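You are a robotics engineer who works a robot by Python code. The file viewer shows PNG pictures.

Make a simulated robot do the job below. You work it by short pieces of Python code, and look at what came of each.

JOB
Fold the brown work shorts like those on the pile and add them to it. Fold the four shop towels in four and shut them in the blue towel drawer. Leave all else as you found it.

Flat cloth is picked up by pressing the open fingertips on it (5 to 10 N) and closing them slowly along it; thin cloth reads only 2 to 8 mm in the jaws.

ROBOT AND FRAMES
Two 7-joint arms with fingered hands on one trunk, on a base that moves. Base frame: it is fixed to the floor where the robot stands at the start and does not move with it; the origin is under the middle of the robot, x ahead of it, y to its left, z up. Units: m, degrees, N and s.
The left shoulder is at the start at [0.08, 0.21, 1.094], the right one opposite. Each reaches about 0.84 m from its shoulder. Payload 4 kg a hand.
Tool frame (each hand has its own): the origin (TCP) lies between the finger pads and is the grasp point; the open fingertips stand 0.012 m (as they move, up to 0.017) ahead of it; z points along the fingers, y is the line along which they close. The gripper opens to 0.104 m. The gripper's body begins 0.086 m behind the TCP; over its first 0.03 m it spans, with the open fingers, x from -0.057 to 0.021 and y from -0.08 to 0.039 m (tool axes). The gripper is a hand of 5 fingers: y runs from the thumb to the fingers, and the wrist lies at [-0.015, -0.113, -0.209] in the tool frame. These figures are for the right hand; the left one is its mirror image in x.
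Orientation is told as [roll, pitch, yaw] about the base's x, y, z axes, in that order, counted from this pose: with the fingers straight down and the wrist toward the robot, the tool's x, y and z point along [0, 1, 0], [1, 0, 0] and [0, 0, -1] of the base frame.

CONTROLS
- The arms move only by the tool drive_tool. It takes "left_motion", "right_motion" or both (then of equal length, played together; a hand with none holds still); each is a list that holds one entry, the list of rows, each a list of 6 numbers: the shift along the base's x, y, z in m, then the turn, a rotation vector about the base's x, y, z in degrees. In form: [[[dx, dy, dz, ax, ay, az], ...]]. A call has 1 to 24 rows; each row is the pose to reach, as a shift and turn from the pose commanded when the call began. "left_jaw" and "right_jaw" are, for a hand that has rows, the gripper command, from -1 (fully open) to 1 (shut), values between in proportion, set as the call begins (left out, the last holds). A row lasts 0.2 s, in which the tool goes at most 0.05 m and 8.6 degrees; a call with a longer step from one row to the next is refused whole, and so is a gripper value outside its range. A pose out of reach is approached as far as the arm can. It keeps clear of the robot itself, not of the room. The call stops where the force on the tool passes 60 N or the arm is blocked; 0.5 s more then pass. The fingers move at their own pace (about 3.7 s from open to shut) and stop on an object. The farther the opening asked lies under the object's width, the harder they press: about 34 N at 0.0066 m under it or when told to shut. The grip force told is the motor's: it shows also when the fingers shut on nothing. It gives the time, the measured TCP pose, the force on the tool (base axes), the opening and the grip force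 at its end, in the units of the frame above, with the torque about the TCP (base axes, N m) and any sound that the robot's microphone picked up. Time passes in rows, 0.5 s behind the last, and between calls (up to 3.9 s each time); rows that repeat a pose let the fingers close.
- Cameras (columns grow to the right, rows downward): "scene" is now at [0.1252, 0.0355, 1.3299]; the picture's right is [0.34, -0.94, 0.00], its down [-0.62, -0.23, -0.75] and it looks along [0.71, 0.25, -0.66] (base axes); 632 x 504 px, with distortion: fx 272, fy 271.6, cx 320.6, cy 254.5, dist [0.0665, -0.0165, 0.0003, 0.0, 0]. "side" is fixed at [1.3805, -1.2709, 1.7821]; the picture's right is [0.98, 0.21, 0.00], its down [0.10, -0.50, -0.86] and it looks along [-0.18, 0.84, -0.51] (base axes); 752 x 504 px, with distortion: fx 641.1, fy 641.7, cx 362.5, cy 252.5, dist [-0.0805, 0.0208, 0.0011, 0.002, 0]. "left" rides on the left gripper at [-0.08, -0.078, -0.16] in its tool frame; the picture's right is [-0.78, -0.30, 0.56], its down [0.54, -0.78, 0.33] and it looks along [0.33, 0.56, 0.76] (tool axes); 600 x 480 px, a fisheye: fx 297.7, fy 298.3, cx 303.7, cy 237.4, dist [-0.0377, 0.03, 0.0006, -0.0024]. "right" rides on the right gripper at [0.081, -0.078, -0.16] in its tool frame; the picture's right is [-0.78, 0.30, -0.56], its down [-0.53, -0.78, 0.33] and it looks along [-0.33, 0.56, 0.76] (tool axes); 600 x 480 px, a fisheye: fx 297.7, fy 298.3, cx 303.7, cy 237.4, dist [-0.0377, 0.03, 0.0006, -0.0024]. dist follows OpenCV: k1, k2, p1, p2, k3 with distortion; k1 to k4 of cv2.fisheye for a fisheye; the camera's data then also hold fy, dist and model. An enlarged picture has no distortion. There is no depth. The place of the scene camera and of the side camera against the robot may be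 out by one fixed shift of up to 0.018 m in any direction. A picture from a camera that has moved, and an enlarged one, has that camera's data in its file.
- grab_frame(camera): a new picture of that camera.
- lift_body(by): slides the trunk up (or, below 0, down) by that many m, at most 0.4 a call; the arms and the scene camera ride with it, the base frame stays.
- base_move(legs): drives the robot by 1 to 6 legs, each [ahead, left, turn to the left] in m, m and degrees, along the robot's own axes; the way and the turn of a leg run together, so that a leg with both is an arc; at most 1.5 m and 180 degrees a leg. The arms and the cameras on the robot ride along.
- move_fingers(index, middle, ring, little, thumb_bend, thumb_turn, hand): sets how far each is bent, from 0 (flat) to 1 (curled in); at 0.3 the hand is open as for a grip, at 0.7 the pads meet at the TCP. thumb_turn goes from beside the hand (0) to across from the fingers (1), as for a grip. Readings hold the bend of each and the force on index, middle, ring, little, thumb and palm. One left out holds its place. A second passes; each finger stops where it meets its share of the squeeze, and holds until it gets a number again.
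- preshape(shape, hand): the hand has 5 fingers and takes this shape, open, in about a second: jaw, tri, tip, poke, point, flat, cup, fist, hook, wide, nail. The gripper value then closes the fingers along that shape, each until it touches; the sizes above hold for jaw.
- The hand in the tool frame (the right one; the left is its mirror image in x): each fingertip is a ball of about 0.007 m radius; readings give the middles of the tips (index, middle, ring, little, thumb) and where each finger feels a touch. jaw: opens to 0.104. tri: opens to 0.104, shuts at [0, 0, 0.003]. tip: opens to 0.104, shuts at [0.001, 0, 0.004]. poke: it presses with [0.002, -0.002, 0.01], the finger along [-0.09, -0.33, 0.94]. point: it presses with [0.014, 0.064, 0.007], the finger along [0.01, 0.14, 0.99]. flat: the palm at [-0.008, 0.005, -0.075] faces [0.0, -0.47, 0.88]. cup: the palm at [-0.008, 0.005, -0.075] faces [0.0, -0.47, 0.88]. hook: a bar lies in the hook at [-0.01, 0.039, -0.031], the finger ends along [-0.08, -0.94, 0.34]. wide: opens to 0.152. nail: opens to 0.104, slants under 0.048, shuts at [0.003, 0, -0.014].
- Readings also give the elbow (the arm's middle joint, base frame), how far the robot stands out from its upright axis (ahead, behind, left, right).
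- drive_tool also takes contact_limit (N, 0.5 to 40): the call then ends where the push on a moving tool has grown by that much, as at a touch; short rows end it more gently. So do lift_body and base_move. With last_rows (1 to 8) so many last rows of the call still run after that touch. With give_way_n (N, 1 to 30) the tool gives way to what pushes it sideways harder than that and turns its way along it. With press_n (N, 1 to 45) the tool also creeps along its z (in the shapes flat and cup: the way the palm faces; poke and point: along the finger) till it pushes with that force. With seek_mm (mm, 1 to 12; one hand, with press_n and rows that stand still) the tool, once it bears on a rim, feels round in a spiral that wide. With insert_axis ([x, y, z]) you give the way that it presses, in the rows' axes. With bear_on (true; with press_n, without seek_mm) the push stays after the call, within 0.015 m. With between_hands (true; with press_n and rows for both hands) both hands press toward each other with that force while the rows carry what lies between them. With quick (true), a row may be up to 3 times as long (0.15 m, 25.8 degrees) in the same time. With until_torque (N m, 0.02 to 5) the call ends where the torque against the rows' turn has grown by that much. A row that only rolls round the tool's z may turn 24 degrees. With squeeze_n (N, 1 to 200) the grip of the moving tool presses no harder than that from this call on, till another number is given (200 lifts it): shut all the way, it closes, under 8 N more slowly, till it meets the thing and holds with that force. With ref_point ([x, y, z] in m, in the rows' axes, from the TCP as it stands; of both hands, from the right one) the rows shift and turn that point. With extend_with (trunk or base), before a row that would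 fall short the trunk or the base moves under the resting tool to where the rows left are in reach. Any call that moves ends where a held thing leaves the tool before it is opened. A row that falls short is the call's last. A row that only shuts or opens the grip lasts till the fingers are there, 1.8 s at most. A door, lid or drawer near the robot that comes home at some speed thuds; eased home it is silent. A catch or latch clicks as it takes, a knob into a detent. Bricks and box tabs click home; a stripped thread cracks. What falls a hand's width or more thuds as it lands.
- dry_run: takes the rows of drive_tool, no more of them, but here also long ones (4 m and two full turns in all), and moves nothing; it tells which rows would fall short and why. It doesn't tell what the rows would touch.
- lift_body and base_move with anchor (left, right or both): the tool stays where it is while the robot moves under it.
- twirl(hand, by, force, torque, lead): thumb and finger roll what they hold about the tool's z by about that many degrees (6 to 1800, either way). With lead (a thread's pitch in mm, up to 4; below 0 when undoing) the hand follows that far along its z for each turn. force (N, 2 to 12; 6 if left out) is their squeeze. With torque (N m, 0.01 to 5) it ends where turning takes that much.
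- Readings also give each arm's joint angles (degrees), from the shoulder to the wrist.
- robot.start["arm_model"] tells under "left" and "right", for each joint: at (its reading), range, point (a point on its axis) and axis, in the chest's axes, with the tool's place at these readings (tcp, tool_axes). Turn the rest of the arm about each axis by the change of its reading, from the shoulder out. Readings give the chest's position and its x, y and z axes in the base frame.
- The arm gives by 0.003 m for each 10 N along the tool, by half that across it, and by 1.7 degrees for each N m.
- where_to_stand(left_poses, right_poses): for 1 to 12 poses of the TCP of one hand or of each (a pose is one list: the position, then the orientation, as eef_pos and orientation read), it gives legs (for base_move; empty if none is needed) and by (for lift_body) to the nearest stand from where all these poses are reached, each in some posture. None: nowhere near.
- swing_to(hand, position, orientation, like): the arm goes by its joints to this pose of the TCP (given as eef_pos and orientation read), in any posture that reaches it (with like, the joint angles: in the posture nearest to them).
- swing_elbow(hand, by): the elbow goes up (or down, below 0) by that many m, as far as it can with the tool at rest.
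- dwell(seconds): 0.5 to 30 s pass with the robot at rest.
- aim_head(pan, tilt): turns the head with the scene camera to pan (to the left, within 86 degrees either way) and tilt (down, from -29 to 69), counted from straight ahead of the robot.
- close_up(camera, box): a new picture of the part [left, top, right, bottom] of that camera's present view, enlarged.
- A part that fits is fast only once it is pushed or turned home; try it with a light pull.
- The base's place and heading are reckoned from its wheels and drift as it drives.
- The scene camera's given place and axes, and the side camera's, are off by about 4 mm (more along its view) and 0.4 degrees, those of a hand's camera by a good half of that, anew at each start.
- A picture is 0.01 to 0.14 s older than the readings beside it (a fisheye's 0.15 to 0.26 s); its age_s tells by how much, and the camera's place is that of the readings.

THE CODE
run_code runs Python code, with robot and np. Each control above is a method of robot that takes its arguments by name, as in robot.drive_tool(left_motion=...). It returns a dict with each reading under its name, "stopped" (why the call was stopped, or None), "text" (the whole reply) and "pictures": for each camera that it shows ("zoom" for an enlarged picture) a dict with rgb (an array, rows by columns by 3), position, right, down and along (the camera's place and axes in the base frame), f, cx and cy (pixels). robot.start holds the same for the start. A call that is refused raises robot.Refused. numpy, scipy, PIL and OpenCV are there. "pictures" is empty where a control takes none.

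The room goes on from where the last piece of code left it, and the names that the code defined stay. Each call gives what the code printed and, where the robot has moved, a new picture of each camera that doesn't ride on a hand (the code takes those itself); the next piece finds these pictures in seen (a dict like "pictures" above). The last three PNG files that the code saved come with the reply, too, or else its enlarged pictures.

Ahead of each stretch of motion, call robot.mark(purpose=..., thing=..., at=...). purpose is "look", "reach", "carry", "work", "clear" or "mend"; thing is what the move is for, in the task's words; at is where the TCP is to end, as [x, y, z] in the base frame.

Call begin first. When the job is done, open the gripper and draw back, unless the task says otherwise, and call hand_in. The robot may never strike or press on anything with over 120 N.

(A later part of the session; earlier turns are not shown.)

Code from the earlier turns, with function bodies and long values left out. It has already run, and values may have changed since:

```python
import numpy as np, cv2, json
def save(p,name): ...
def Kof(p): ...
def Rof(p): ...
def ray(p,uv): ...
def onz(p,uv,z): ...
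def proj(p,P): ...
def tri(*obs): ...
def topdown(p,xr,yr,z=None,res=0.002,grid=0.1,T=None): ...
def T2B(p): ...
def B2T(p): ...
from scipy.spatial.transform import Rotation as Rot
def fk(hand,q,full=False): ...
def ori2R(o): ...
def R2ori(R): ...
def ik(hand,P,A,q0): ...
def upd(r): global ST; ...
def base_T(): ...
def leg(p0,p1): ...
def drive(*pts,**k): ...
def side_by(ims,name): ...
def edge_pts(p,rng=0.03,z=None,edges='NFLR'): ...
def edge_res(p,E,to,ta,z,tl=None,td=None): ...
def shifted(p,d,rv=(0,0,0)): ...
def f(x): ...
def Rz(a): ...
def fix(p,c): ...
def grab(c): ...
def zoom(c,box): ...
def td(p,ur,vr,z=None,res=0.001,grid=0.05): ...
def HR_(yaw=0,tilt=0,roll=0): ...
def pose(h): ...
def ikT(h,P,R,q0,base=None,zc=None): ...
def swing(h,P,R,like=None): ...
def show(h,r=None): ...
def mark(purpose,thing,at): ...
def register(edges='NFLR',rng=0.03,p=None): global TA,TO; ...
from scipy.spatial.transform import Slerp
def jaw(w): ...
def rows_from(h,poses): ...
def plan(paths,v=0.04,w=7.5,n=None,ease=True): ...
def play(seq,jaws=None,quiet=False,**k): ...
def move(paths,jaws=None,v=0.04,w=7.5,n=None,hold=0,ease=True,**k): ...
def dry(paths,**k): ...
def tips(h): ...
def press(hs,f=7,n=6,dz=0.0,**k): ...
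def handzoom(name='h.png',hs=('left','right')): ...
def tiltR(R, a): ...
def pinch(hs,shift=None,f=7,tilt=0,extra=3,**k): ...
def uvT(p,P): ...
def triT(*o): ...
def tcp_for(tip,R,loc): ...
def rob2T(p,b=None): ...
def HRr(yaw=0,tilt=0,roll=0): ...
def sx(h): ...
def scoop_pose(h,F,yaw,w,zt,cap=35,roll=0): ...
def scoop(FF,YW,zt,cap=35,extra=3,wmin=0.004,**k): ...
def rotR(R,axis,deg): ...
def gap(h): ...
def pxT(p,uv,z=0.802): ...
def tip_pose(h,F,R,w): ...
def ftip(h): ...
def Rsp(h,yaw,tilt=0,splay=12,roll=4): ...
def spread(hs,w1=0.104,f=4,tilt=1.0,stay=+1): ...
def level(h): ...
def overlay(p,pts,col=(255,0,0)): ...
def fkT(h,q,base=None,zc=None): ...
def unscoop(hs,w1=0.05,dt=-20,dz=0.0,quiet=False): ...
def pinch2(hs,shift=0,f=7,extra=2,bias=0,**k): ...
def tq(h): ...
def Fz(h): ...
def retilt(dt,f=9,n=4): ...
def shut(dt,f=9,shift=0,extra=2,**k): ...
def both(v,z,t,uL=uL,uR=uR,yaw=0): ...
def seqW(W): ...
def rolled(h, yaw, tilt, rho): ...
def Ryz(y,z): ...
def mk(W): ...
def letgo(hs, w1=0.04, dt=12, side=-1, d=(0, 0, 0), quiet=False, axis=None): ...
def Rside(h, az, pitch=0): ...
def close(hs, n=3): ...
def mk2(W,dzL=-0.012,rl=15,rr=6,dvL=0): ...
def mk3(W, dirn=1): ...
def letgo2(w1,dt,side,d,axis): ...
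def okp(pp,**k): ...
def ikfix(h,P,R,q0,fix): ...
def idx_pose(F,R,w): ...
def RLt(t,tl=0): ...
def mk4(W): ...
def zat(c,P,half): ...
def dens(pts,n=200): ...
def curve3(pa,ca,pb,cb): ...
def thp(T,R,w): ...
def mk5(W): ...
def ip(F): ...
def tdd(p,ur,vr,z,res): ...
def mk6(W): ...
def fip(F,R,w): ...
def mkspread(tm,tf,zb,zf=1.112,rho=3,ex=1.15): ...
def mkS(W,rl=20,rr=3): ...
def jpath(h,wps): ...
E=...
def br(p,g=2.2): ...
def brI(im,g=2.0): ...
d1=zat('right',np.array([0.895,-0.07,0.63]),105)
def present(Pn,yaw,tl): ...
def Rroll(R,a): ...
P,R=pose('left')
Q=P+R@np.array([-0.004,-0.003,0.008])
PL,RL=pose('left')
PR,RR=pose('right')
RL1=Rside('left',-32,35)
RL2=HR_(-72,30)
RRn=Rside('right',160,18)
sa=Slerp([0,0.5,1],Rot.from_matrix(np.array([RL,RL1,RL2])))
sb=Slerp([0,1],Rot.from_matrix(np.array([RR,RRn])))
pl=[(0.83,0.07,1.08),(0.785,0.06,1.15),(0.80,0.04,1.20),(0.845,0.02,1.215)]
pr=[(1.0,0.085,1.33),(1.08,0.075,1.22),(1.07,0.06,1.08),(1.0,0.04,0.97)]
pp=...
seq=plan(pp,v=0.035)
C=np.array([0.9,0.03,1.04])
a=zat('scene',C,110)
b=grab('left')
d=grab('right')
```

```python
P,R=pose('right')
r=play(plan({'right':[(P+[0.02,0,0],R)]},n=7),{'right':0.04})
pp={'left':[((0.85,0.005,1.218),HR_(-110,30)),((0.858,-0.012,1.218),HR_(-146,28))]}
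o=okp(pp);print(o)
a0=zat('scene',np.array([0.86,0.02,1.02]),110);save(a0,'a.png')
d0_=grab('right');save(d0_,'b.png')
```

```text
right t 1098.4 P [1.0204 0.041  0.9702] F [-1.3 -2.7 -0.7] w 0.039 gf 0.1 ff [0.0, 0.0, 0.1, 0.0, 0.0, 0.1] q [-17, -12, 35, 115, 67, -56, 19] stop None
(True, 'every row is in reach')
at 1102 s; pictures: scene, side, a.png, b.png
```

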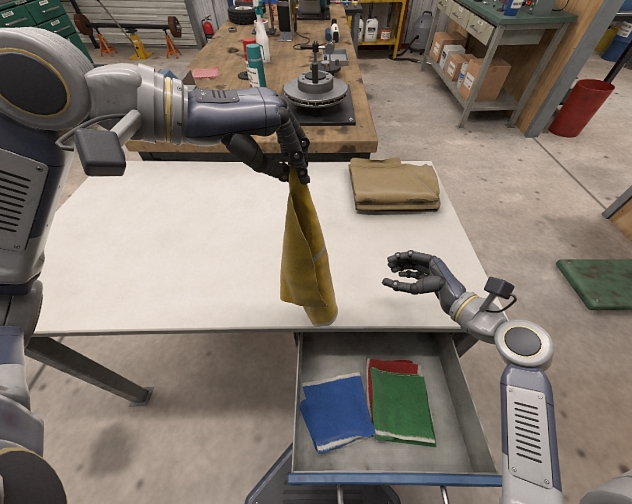

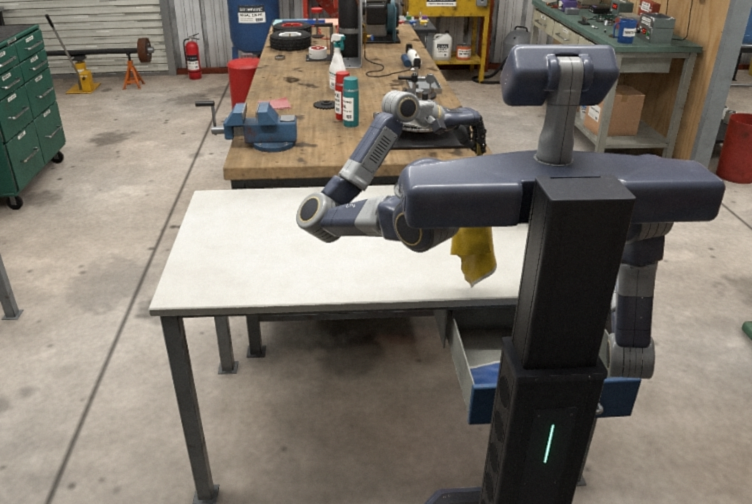

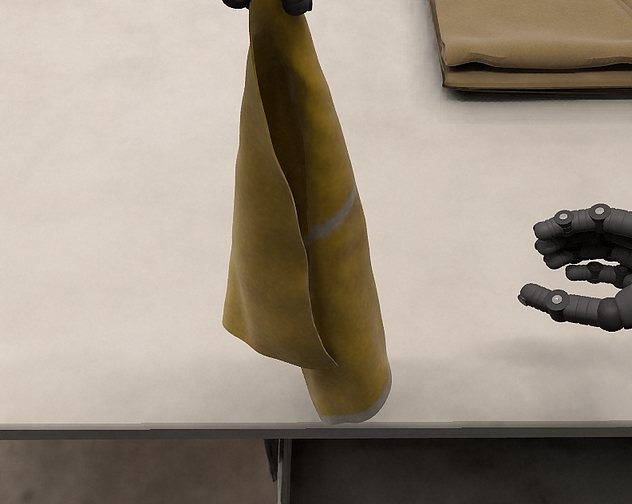

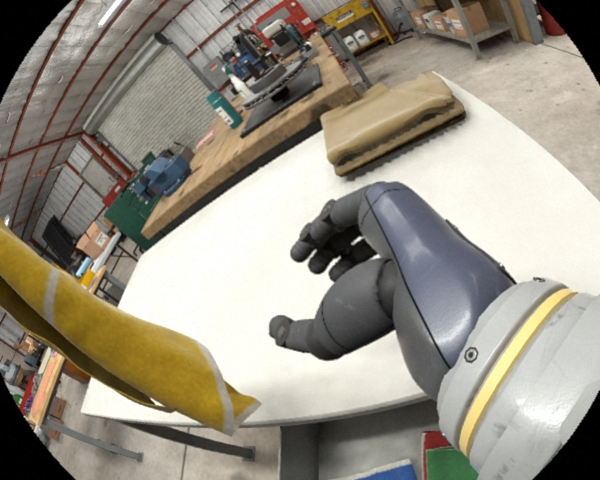

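```python
Cn=pxT(a0,(338,366),0.95);print(Cn)
a=zat('scene',Cn+[-0.01,0,0.02],48);d=zat('right',Cn+[-0.01,0,0.02],85);b=zat('left',Cn+[-0.01,0,0.02],70)
save(a,'a.png');side_by([d,b],'b.png')
```

```text
[ 0.8736 -0.0243  0.95  ]
at 1104 s; pictures: a.png, b.png
```

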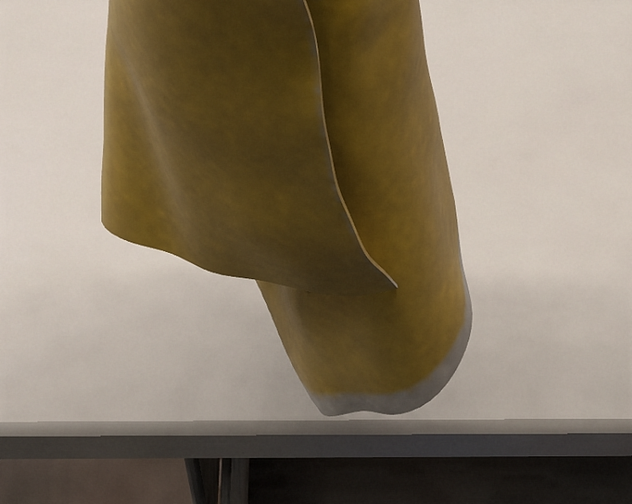

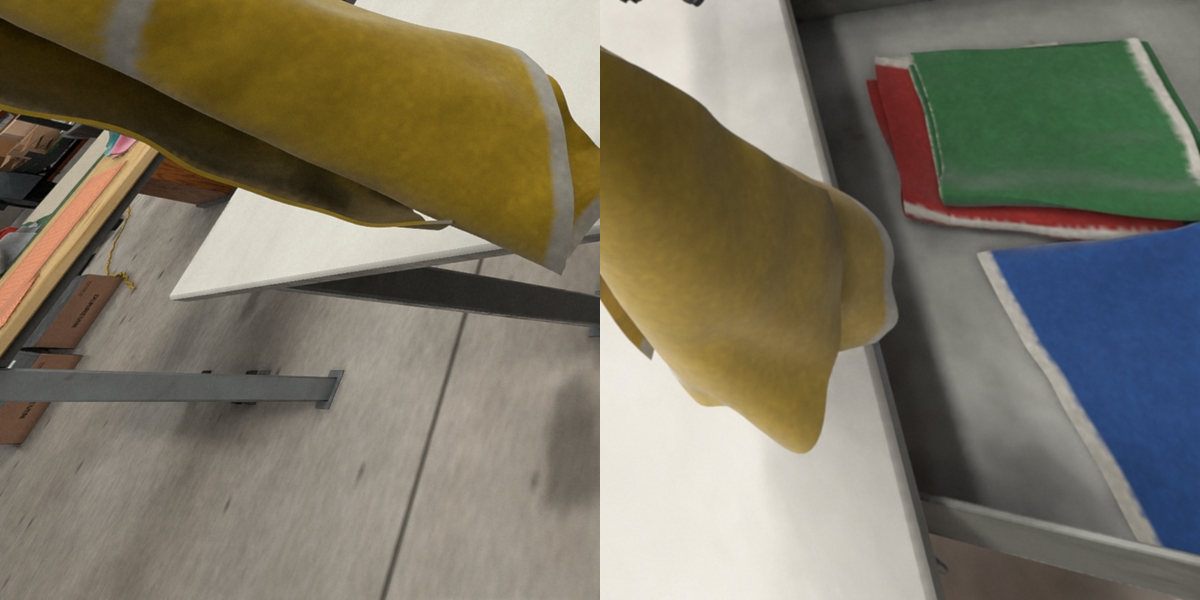

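```python
print('N',triT((a,(397,288)),(d,(453,222))),triT((a,(397,288)),(b,(828-600,188))))
de=[(453,222),(420,224),(380,225),(330,214),(270,196),(210,177),(165,152),(120,131),(60,120),(0,108)]
curve3(a,[(368,257),(345,210),(330,150),(322,90),(308,10)],d,de)
print('bottom');curve3(a,[(350,292),(300,290),(220,274),(150,247),(103,225)],b,[(x-600,y) for x,y in [(828,188),(838,230),(841,300),(838,360),(826,410),(815,448),(800,453)]])
print('hem of body',triT((a,(400,414)),(d,(560,273))))
```

```text
N (array([ 0.8862, -0.029 ,  0.9588]), array([0.0008, 0.0008])) (array([ 0.8854, -0.0306,  0.9614]), array([0.0012, 0.0012]))
(368, 257) [368. 222.] [ 0.8776 -0.034   0.9875] 0.0
(345, 210) [303. 206.] [ 0.8714 -0.0321  1.0093] 0.0001
(330, 150) [224. 181.] [ 0.8678 -0.0296  1.0351] 0.0001
(322, 90) [158. 149.] [ 0.8661 -0.0251  1.0564] 0.0001
(308, 10) [ 30. 114.] [ 0.8634 -0.0237  1.0875] 0.0001
bottom
(350, 292) [234. 214.] [ 0.8723 -0.0317  0.9632] 0.0
(300, 290) [239. 253.] [ 0.8575 -0.0291  0.9598] 0.0
(220, 274) [240. 315.] [ 0.8337 -0.0242  0.9608] 0.0
(150, 247) [237. 363.] [ 0.8139 -0.0221  0.973 ] 0.0
(103, 225) [228. 402.] [ 0.8002 -0.0169  0.9769] 0.0
hem of body (array([ 0.8875, -0.0389,  0.8973]), array([0., 0.]))
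at 1104 s; pictures: none, as the robot has not moved
```

```python
R1=Rside('right',160,6)
Rr=[Rroll(R1,s) for s in (12,-12)];R2=[x for x in Rr if (-x[:,0])@R1[:,1]<0][0];print(R2)
pp={'right':[fip((0.96,-0.005,1.035),R2,0.039),fip((0.90,-0.014,1.048),R2,0.039),fip((0.865,-0.012,1.046),R2,0.039),fip((0.842,-0.012,1.043),R2,0.039)]}
o=okp(pp);print(o)
if o[0]:
    mark('mend','yellow shop towel',tuple(pp['right'][-1][0]))
    r=move(pp,v=0.022);print(tips('right'))
    a=zat('scene',np.array([0.86,-0.025,1.01]),55);d=zat('right',np.array([0.86,-0.025,1.01]),120)
    side_by([a,d],'a.png')
```

```text
[[-0.025   0.355  -0.9345]
 [ 0.2303  0.9117  0.3401]
 [ 0.9728 -0.2068 -0.1045]]
(True, 'every row is in reach')
right t 1107.5 P [ 0.8344 -0.0378  1.0487] F [-1.  -1.5 -0.4] w 0.039 gf 0.1 ff [0.1, 0.0, 0.0, 0.0, 0.1, 0.0] q [-5, -21, -28, 133, -3, -36, 88] stop None
[[ 0.84   -0.0101  1.0493]
 [ 0.8413 -0.0141  1.0322]
 [ 0.845  -0.0179  1.0161]
 [ 0.8581 -0.0257  1.0027]
 [ 0.822  -0.0618  1.0551]]
at 1111 s; pictures: scene, side, a.png
```

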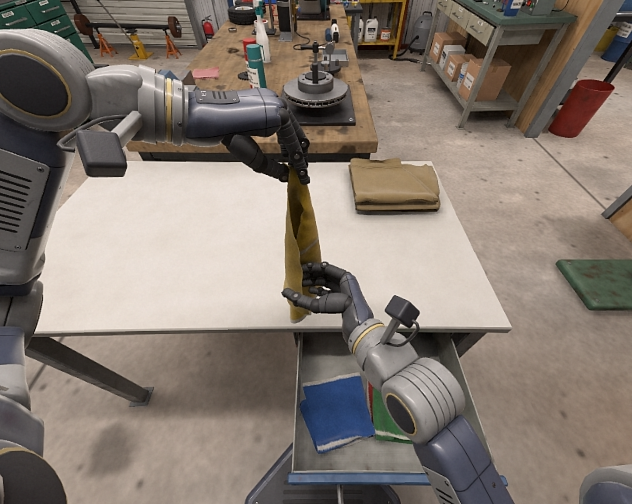

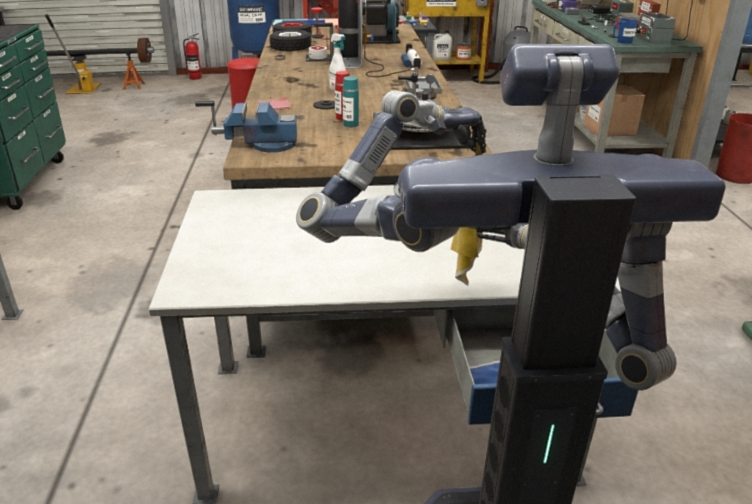

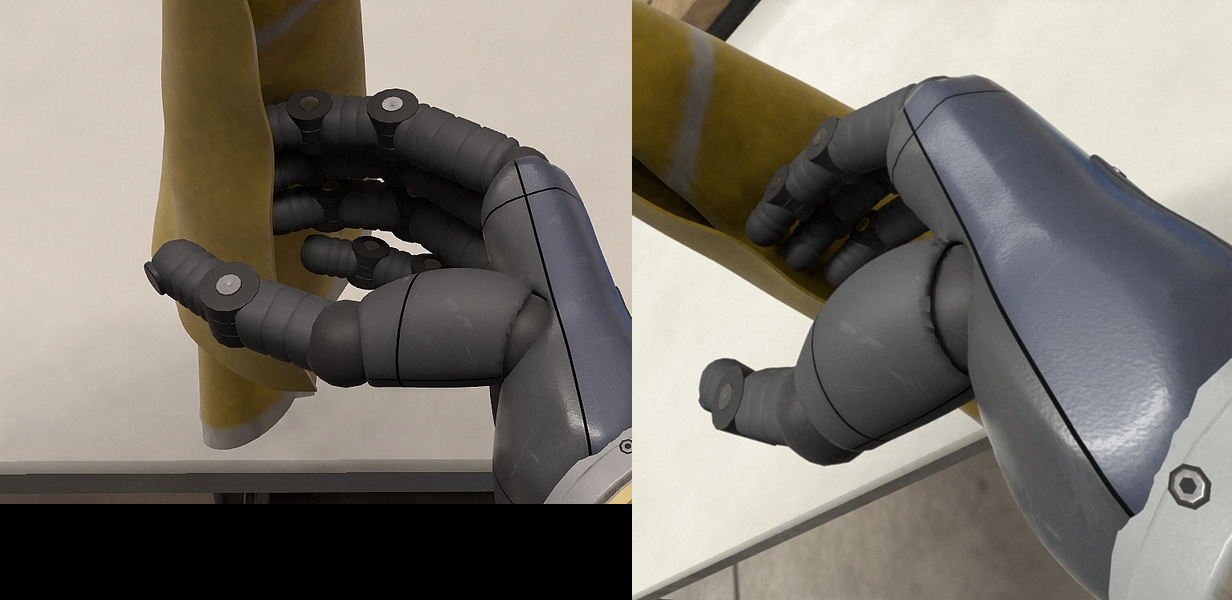

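```python
Cn=pxT(a,(315,390),0.957);print(Cn)
b=zat('left',Cn+[-0.01,0,0.02],70);a2=zat('scene',Cn+[-0.01,0,0.02],36);side_by([a2,b],'a.png');print(uvT(b,Cn))
```

```text
[ 0.858  -0.0438  0.957 ]
[212.9979 216.1469]
at 1111 s; pictures: a.png
```

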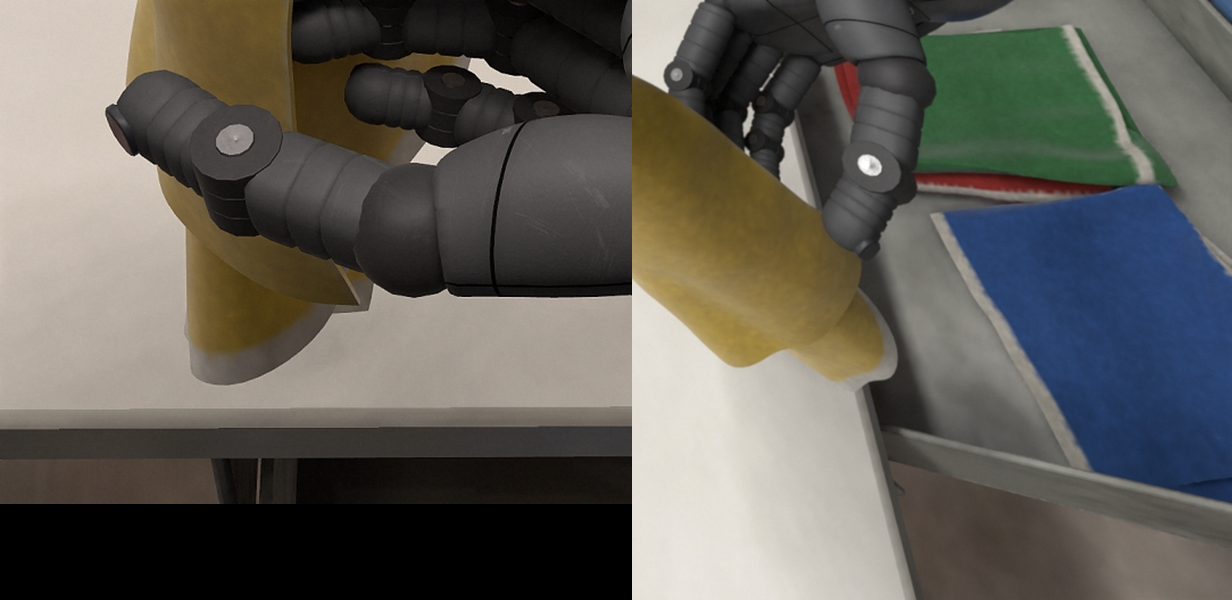

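```python
P,R=pose('right');R3=Rroll(Rside('right',163,0),6) if np.allclose(R2,Rr[0]) else Rroll(Rside('right',163,0),-6)
sl=Slerp([0,1],Rot.from_matrix(np.array([R,R3])))
pts=[P+[0,0,-0.001*i] for i in range(1,5)]+[np.array([0.835,-0.0385,1.04]),np.array([0.837,-0.039,1.03]),np.array([0.840,-0.04,1.018]),np.array([0.843,-0.041,1.006]),np.array([0.845,-0.041,0.997]),np.array([0.846,-0.041,0.993])]
seq={'right':[(p,sl((i+1)/len(pts)).as_matrix()) for i,p in enumerate(pts)]}
r=play(seq,{'right':0.014});print(tips('right'))
a=zat('scene',np.array([0.86,-0.035,0.985]),42);d=zat('right',np.array([0.86,-0.035,0.985]),95)
side_by([a,d],'a.png')
```

```text
right t 1113.1 P [ 0.8469 -0.0413  0.9931] F [-2.  -2.3 -0.5] w 0.0138 gf 0.1 ff [0.0, 0.1, 0.1, 0.0, 0.1, 0.0] q [-35, -28, 2, 120, 29, -7, 66] stop None
[[ 0.8471 -0.0258  0.997 ]
 [ 0.8469 -0.0273  0.981 ]
 [ 0.8505 -0.0296  0.9648]
 [ 0.862  -0.0327  0.95  ]
 [ 0.8396 -0.0543  0.9948]]
at 1115 s; pictures: scene, side, a.png
```

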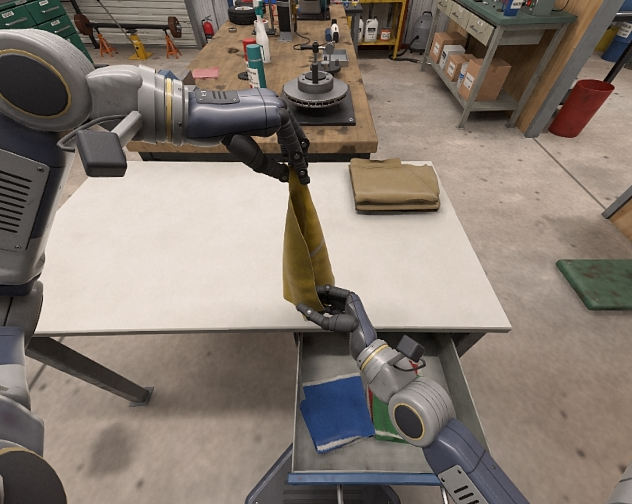

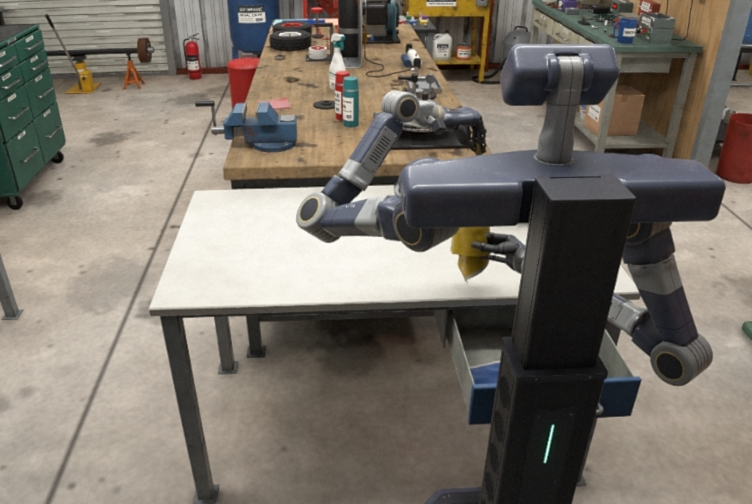

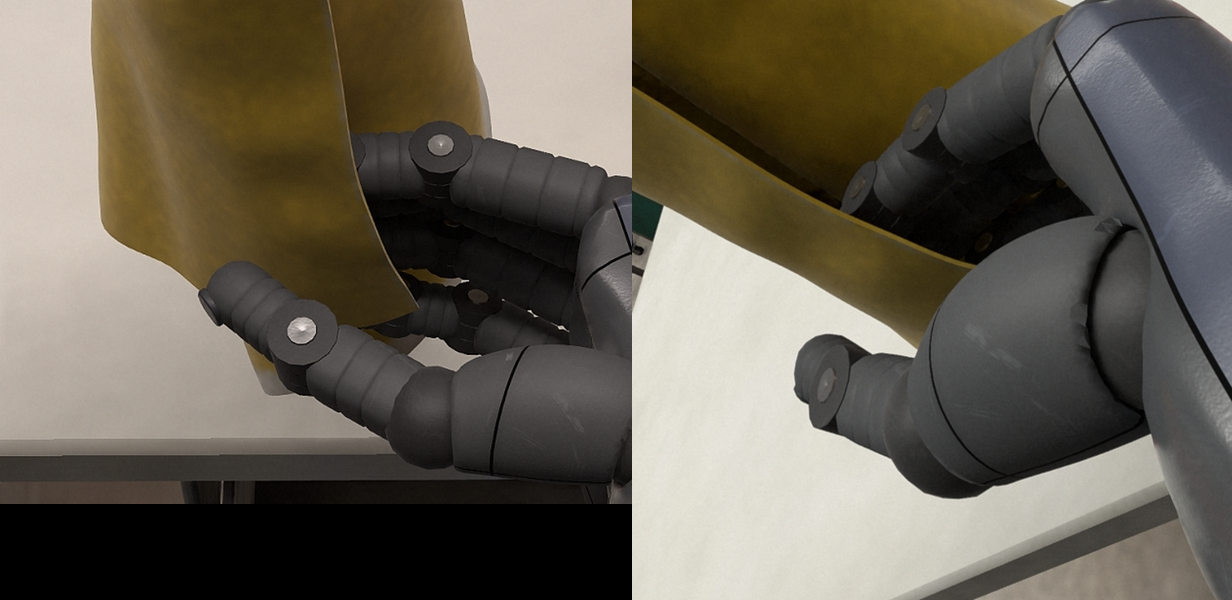

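```python
for z in (0.95,0.955,0.96,0.965): print(pxT(a,(417,307),z),pxT(a,(340,330),z))
curve3(a,[(392,265),(368,210),(350,140),(340,70)],d,[(x-632,y) for x,y in [(1000,275),(975,266),(930,250),(870,225),(800,195),(740,160),(690,125),(635,90)]])
```

```text
[ 0.8843 -0.0291  0.95  ] [ 0.8642 -0.0356  0.95  ]
[ 0.8843 -0.0318  0.955 ] [ 0.8644 -0.0383  0.955 ]
[ 0.8842 -0.0345  0.96  ] [ 0.8645 -0.0409  0.96  ]
[ 0.8841 -0.0372  0.965 ] [ 0.8647 -0.0436  0.965 ]
(392, 265) [298. 250.] [ 0.8778 -0.0438  0.9979] 0.0
(368, 210) [203. 210.] [ 0.8723 -0.0405  1.0177] 0.0
(350, 140) [ 98. 153.] [ 0.8685 -0.0359  1.0404] 0.0
(340, 70) [ 5. 91.] [ 0.8666 -0.0309  1.0608] 0.0
at 1115 s; pictures: none, as the robot has not moved
```

```python
P,R=pose('right')
r=move({'right':[((0.8625,-0.039,0.980),R)]},v=0.012)
close(['right'],n=1)
a=zat('scene',np.array([0.865,-0.035,0.98]),42);d=zat('right',np.array([0.865,-0.035,0.98]),95)
side_by([a,d],'a.png');print(np.linalg.norm(pose('left')[0]-pose('right')[0]))
```

```text
right t 1116.0 P [ 0.8623 -0.0388  0.9799] F [ 0.4 -1.9 -0.9] w 0.0138 gf 0.1 ff [0.0, 0.0, 0.1, 0.0, 0.0, 0.0] q [-44, -30, 10, 118, 34, -2, 66] stop None
right t 1117.2 P [ 0.8623 -0.0388  0.9799] F [ 0.4 -2.  -0.8] w 0.0 gf 22.9 ff [0.0, 0.0, 0.1, 0.0, 0.0, 0.1] q [-44, -30, 10, 118, 34, -2, 66] stop None
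right (0.0137, 0.0129)
0.24320143914047884
at 1119 s; pictures: scene, side, a.png
```

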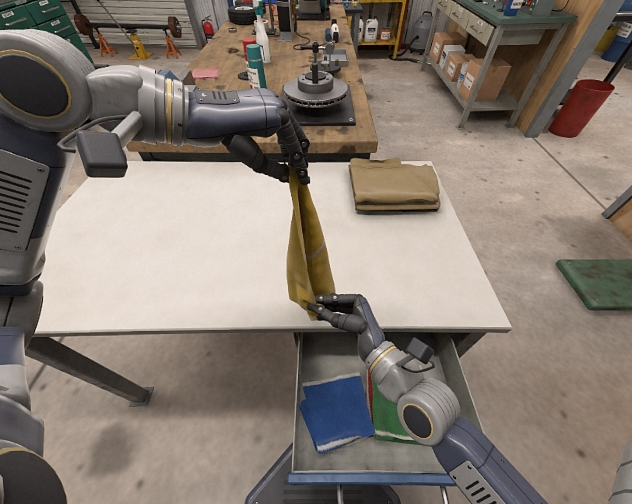

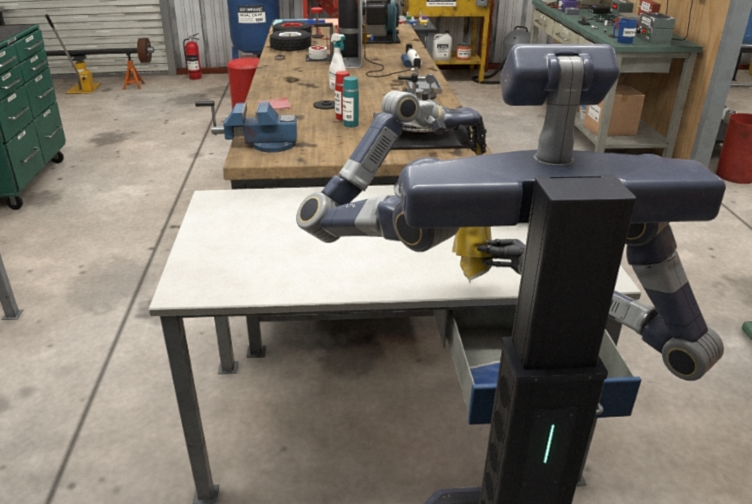

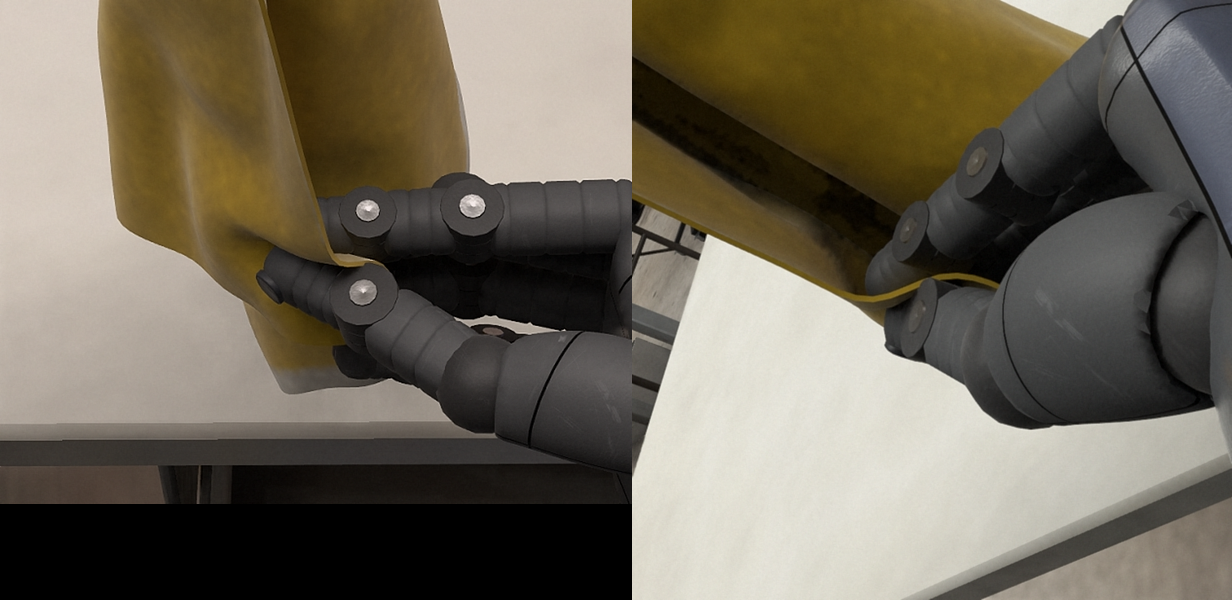

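```python
PL,RL=pose('left');PR,RR=pose('right');uc=0.87;v0=0.218
M0=(PL+PR)/2;d0=(PR-PL);d0/=np.linalg.norm(d0)
def mkspread2(tm,tf,zb,zf=1.112,rl=10,rr=5):
    RRf=rolled('right',0,tf,rr);RLf=rolled('left',0,tf,rl)
    slR=Slerp([0,1],Rot.from_matrix(np.array([RR,RRf])));M1=np.array([uc,v0,zf]);pl=[];pr=[]
    for s,L in [(0.2,0.234),(0.4,0.229),(0.6,0.23),(0.8,0.236),(1,0.244)]:
        ang=np.arccos(d0@d1);dd=(np.sin((1-s)*ang)*d0+np.sin(s*ang)*d1)/np.sin(ang)
        M=M0+(M1-M0)*s+np.array([0,0,zb*np.sin(np.pi*s)])
        pl.append((M-dd*L/2,rolled('left',-72*(1-s),30+(tf-30)*s+tm*np.sin(np.pi*s),rl*s)));pr.append((M+dd*L/2,slR(s).as_matrix()))
    return {'left':pl,'right':pr}
for tm,tf,zb in [(8,14,0.022),(15,16,0.022)]:
    print(okp(mkspread2(tm,tf,zb)))
pp=mkspread2(8,14,0.022);Q,E=jpath('right',pp['right']);print(Q[::2],E)
```

```text
Traceback (most recent call last):
  File "code419", line 12, in <module>
    print(okp(mkspread2(tm,tf,zb)))
              ~~~~~~~~~^^^^^^^^^^
  File "code419", line 7, in mkspread2
    ang=np.arccos(d0@d1);dd=(np.sin((1-s)*ang)*d0+np.sin(s*ang)*d1)/np.sin(ang)
                  ~~^~~
ValueError: matmul: Input operand 1 does not have enough dimensions (has 0, gufunc core with signature (n?,k),(k,m?)->(n?,m?) requires 1)
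at 1119 s; pictures: none, as the robot has not moved
```

```python
d1=np.array([1,0,0.])
for tm,tf,zb in [(8,14,0.022),(15,16,0.022)]:
    print(okp(mkspread2(tm,tf,zb)))
pp=mkspread2(8,14,0.022);Q,E=jpath('right',pp['right']);print(Q[::2],E)
```

```text
(True, 'every row is in reach')
(True, 'every row is in reach')
[[-44.4 -30.3  10.5 118.5  33.5  -2.4  66.4]
 [-47.  -23.   25.  123.   35.  -24.   61. ]
 [-45.   -4.   39.  125.   34.  -56.   45. ]
 [-35.   19.   36.  121.   22.  -81.   30. ]
 [-26.   36.   28.  113.    9.  -92.   19. ]
 [-21.   47.   19.  101.   -1.  -94.   10. ]
 [-18.   56.   12.   90.   -9.  -93.    4. ]] [0. 0.]
at 1119 s; pictures: scene, side
```

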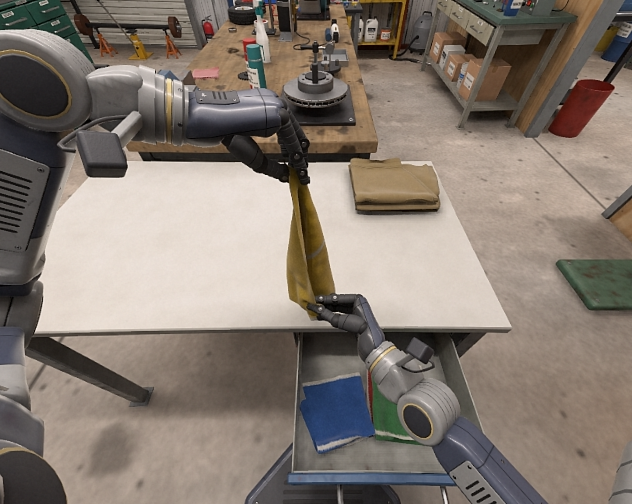

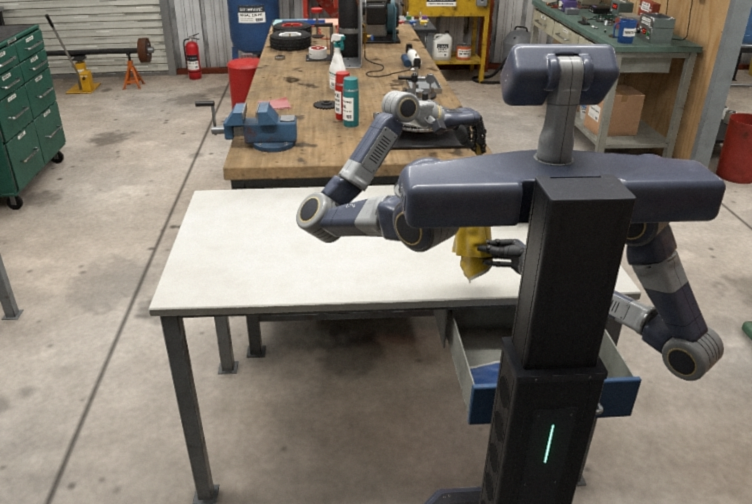

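```python
mark('work','yellow shop towel',tuple(pp['right'][-1][0]))
r=move(pp,v=0.03,w=6.5);print(gap('left'),gap('right'))
a=zat('scene',np.array([uc,v0,0.97]),120);save(a,'a.png')
b=grab('left');d=grab('right');side_by([b,d],'b.png')
zl=zat('scene',pose('left')[0],28);zr=zat('scene',pose('right')[0],28);side_by([zl,zr],'c.png')
```

```text
left t 1122.6 P [0.7478 0.2179 1.1116] F [-0.5  0.8 -0.9] w 0.0 gf 33.9 ff [0.0, 0.0, 0.0, 0.0, 0.0, 0.0] q [36, 78, -63, 91, 46, -74, 48] stop None
right t 1122.6 P [0.9917 0.2172 1.1117] F [-0.3  0.6 -1.2] w 0.0 gf 34.6 ff [0.0, 0.0, 0.0, 0.1, 0.1, 0.1] q [-24, 58, 21, 89, -17, -92, -4] stop None
(0.0089, 0.0015) (0.005, 0.0056)
at 1125 s; pictures: scene, side, a.png, b.png, c.png
```

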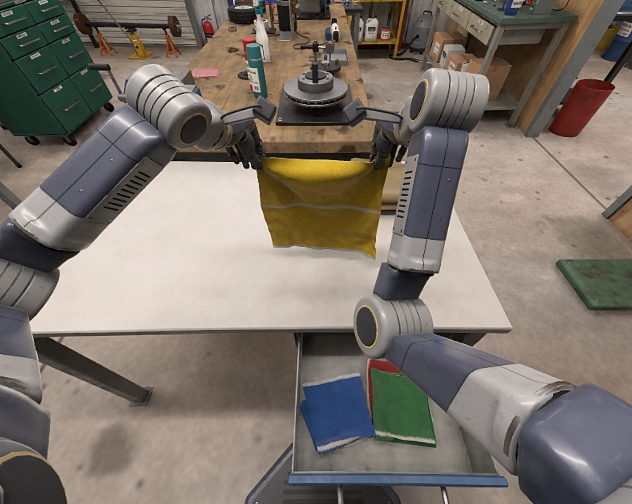

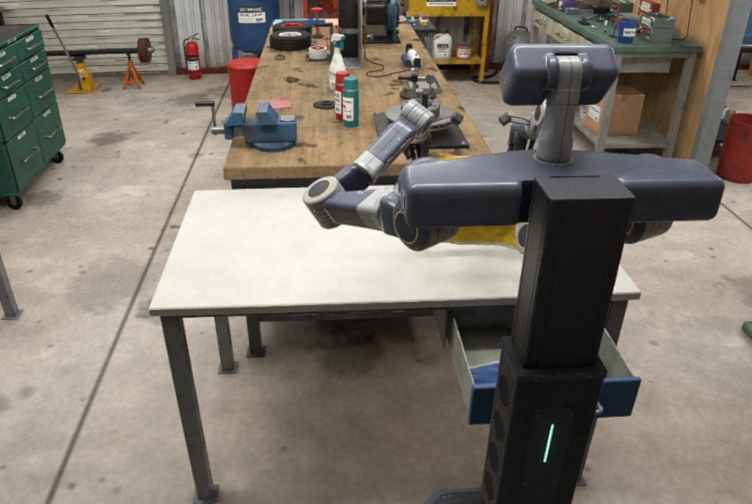

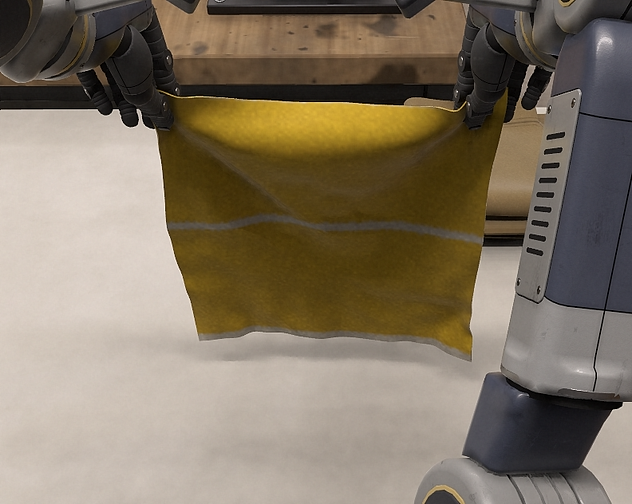

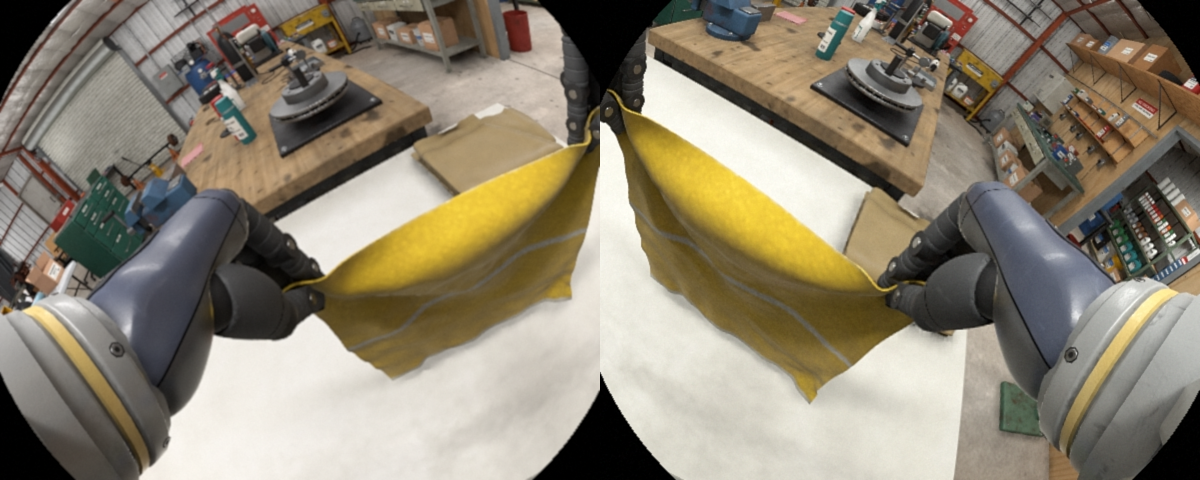

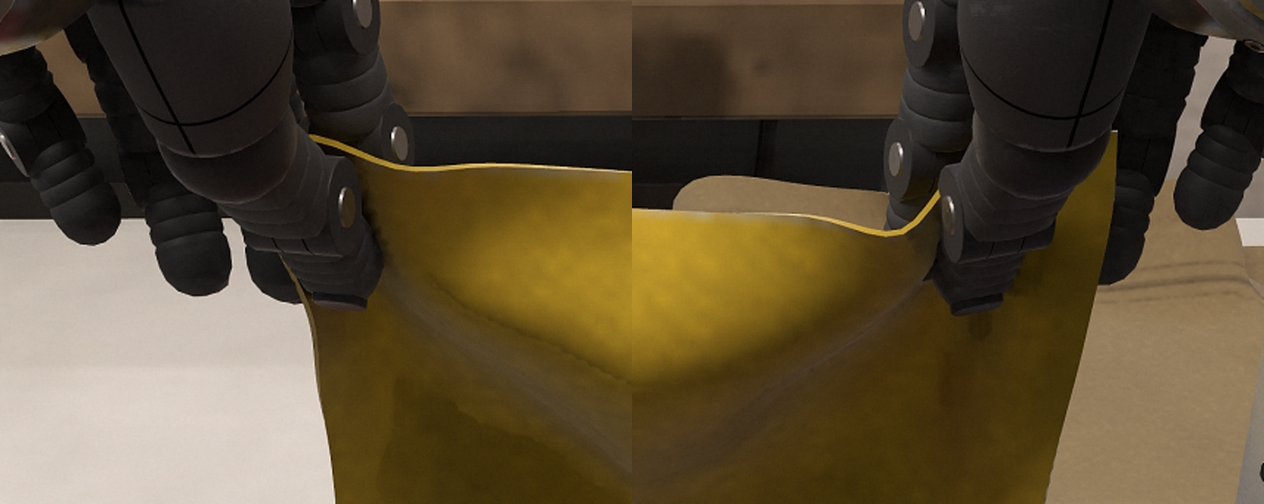

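```python
print('BL',triT((a,(199,341)),(b,(394,380))),'BR',triT((a,(472,360)),(d,(811-600,403))))
uL_,uR_=0.743,0.997
W1=[(v0,1.088,10),(v0-0.058,1.034,10),(v0-0.135,0.972,9),(v0-0.20,0.934,5)]
pp=mkS(W1,12,6);print(okp(pp))
W2=[(v0-0.15,0.935,0),(v0-0.11,0.916,-6),(v0-0.06,0.87,-11),(v0-0.045,0.823,-13)]
print(okp(mkS(W1+W2,12,6)))
```

```text
BL (array([0.741 , 0.2189, 0.8391]), array([0.0007, 0.0007])) BR (array([1.027 , 0.1813, 0.8505]), array([0.0017, 0.0017]))
(True, 'every row is in reach')
(True, 'every row is in reach')
at 1125 s; pictures: scene, side
```

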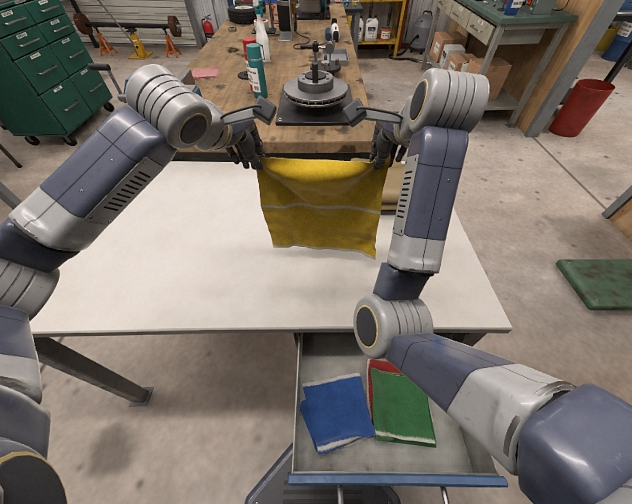

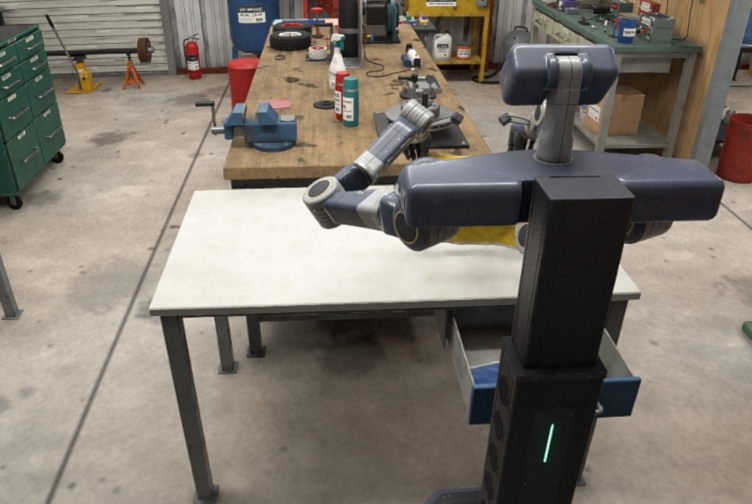

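```python
W1=[(v0+0.014,1.076,10),(v0-0.03,1.056,10),(v0-0.082,1.018,10),(v0-0.143,0.966,9),(v0-0.198,0.928,5)]
pp=mkS(W1,12,6);o=okp(pp);print(o)
if o[0]:
    mark('work','yellow shop towel',(uR_,v0-0.198,0.928))
    r=move(pp,v=0.028)
    a=zat('scene',np.array([uc,0.11,0.85]),120);save(a,'a.png')
    bl=zat('left',np.array([1.0,0.17,0.80]),70);br_=zat('right',np.array([1.0,0.17,0.80]),80)
    cl=zat('left',np.array([0.75,0.18,0.80]),80);cr=zat('right',np.array([0.75,0.18,0.80]),70)
    td(a,(0.66,1.1),(-0.02,0.28),z=0.802,res=0.0007).save('b.png')
    side_by([td(cl,(0.68,0.83),(0.08,0.25),z=0.802,res=0.0005),td(cr,(0.68,0.83),(0.08,0.25),z=0.802,res=0.0005),td(bl,(0.93,1.08),(0.08,0.25),z=0.802,res=0.0005),td(br_,(0.93,1.08),(0.08,0.25),z=0.802,res=0.0005)],'c.png')
```

```text
(True, 'every row is in reach')
left t 1127.9 P [0.7435 0.0194 0.9306] F [ 1.6  0.7 -0.5] w 0.0 gf 33.5 ff [0.1, 0.0, 0.0, 0.0, 0.0, 0.0] q [69, 47, -97, 126, 24, -74, 55] stop None
right t 1127.9 P [0.996  0.0194 0.9284] F [-3.7 -0.5 -1.2] w 0.0 gf 33.3 ff [0.1, 0.0, 0.0, 0.1, 0.1, 0.0] q [-39, 7, 26, 125, -6, -88, 12] stop None
at 1128 s; pictures: scene, side, a.png, b.png, c.png
```

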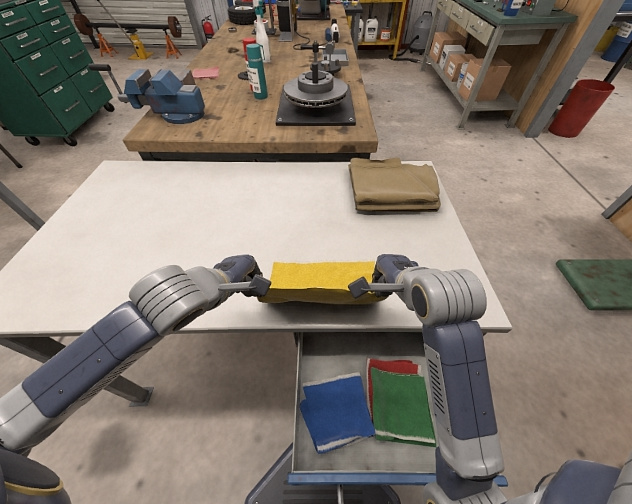

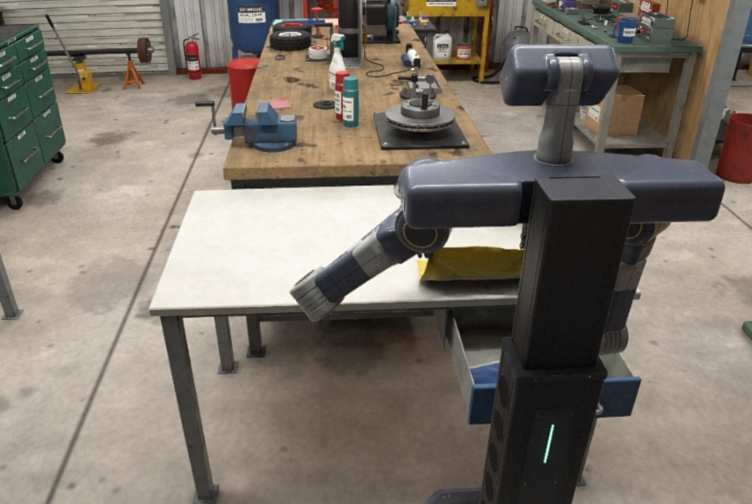

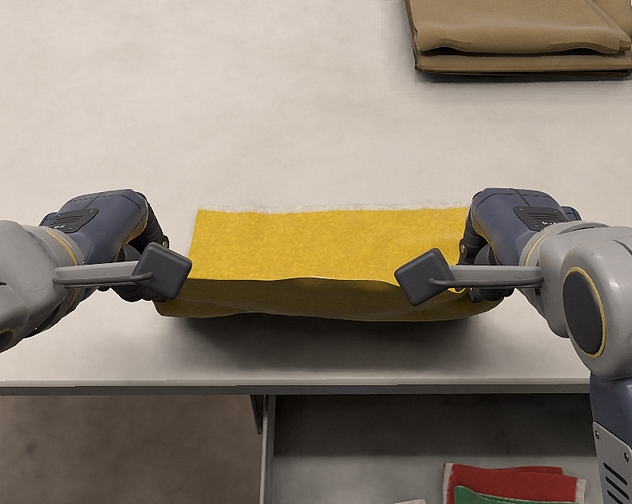

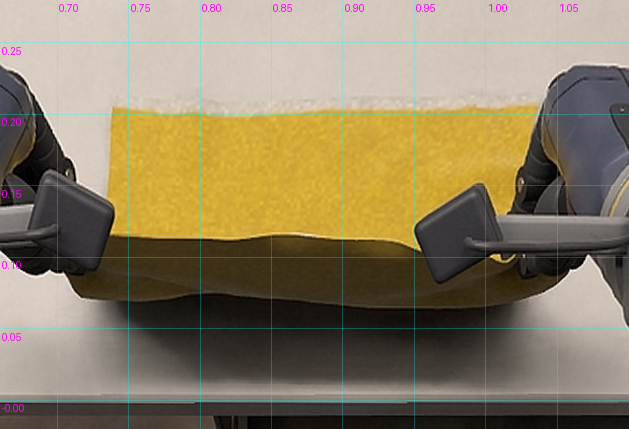

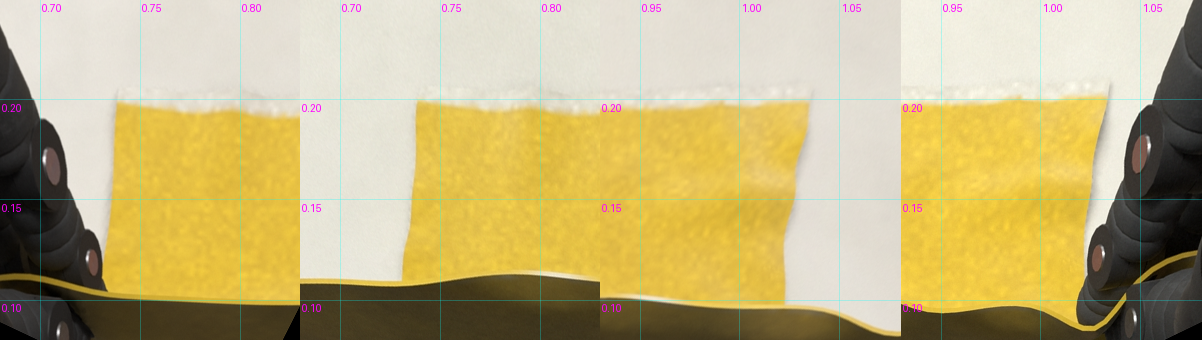

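```python
W2=[(0.06,0.931,0,0.003),(0.107,0.912,-6,0.007),(0.152,0.867,-11,0.012),(0.171,0.822,-13,0.014)]
pp={'left':[((uL_+du,v,z+0.002),rolled('left',0,t,11)) for v,z,t,du in W2],'right':[((uR_+du,v+0.001,z),rolled('right',0,t,6)) for v,z,t,du in W2]}
o=okp(pp);print(o)
if o[0]:
    mark('work','yellow shop towel',tuple(pp['right'][-1][0]))
    r=move(pp,v=0.025)
    a=zat('scene',np.array([0.885,0.13,0.81]),100);save(a,'a.png')
    bl=zat('left',pose('left')[0],110);br_=zat('right',pose('right')[0],110);side_by([bl,br_],'b.png')
    td(a,(0.66,1.1),(0.0,0.28),z=0.806,res=0.0007).save('c.png')
```

```text
(True, 'every row is in reach')
left t 1130.4 P [0.7572 0.171  0.8238] F [2.3 1.9 0.8] w 0.0 gf 34.3 ff [0.2, 0.0, 0.0, 0.0, 0.1, 0.0] q [32, 56, -77, 70, 47, -64, 40] stop None
right t 1130.4 P [1.011  0.1728 0.8225] F [-4.1 -1.4 -0.8] w 0.0 gf 33.7 ff [0.0, 0.0, 0.0, 0.0, 0.0, 0.1] q [-22, 38, 29, 70, -10, -80, -3] stop None
at 1130 s; pictures: scene, side, a.png, b.png, c.png
```

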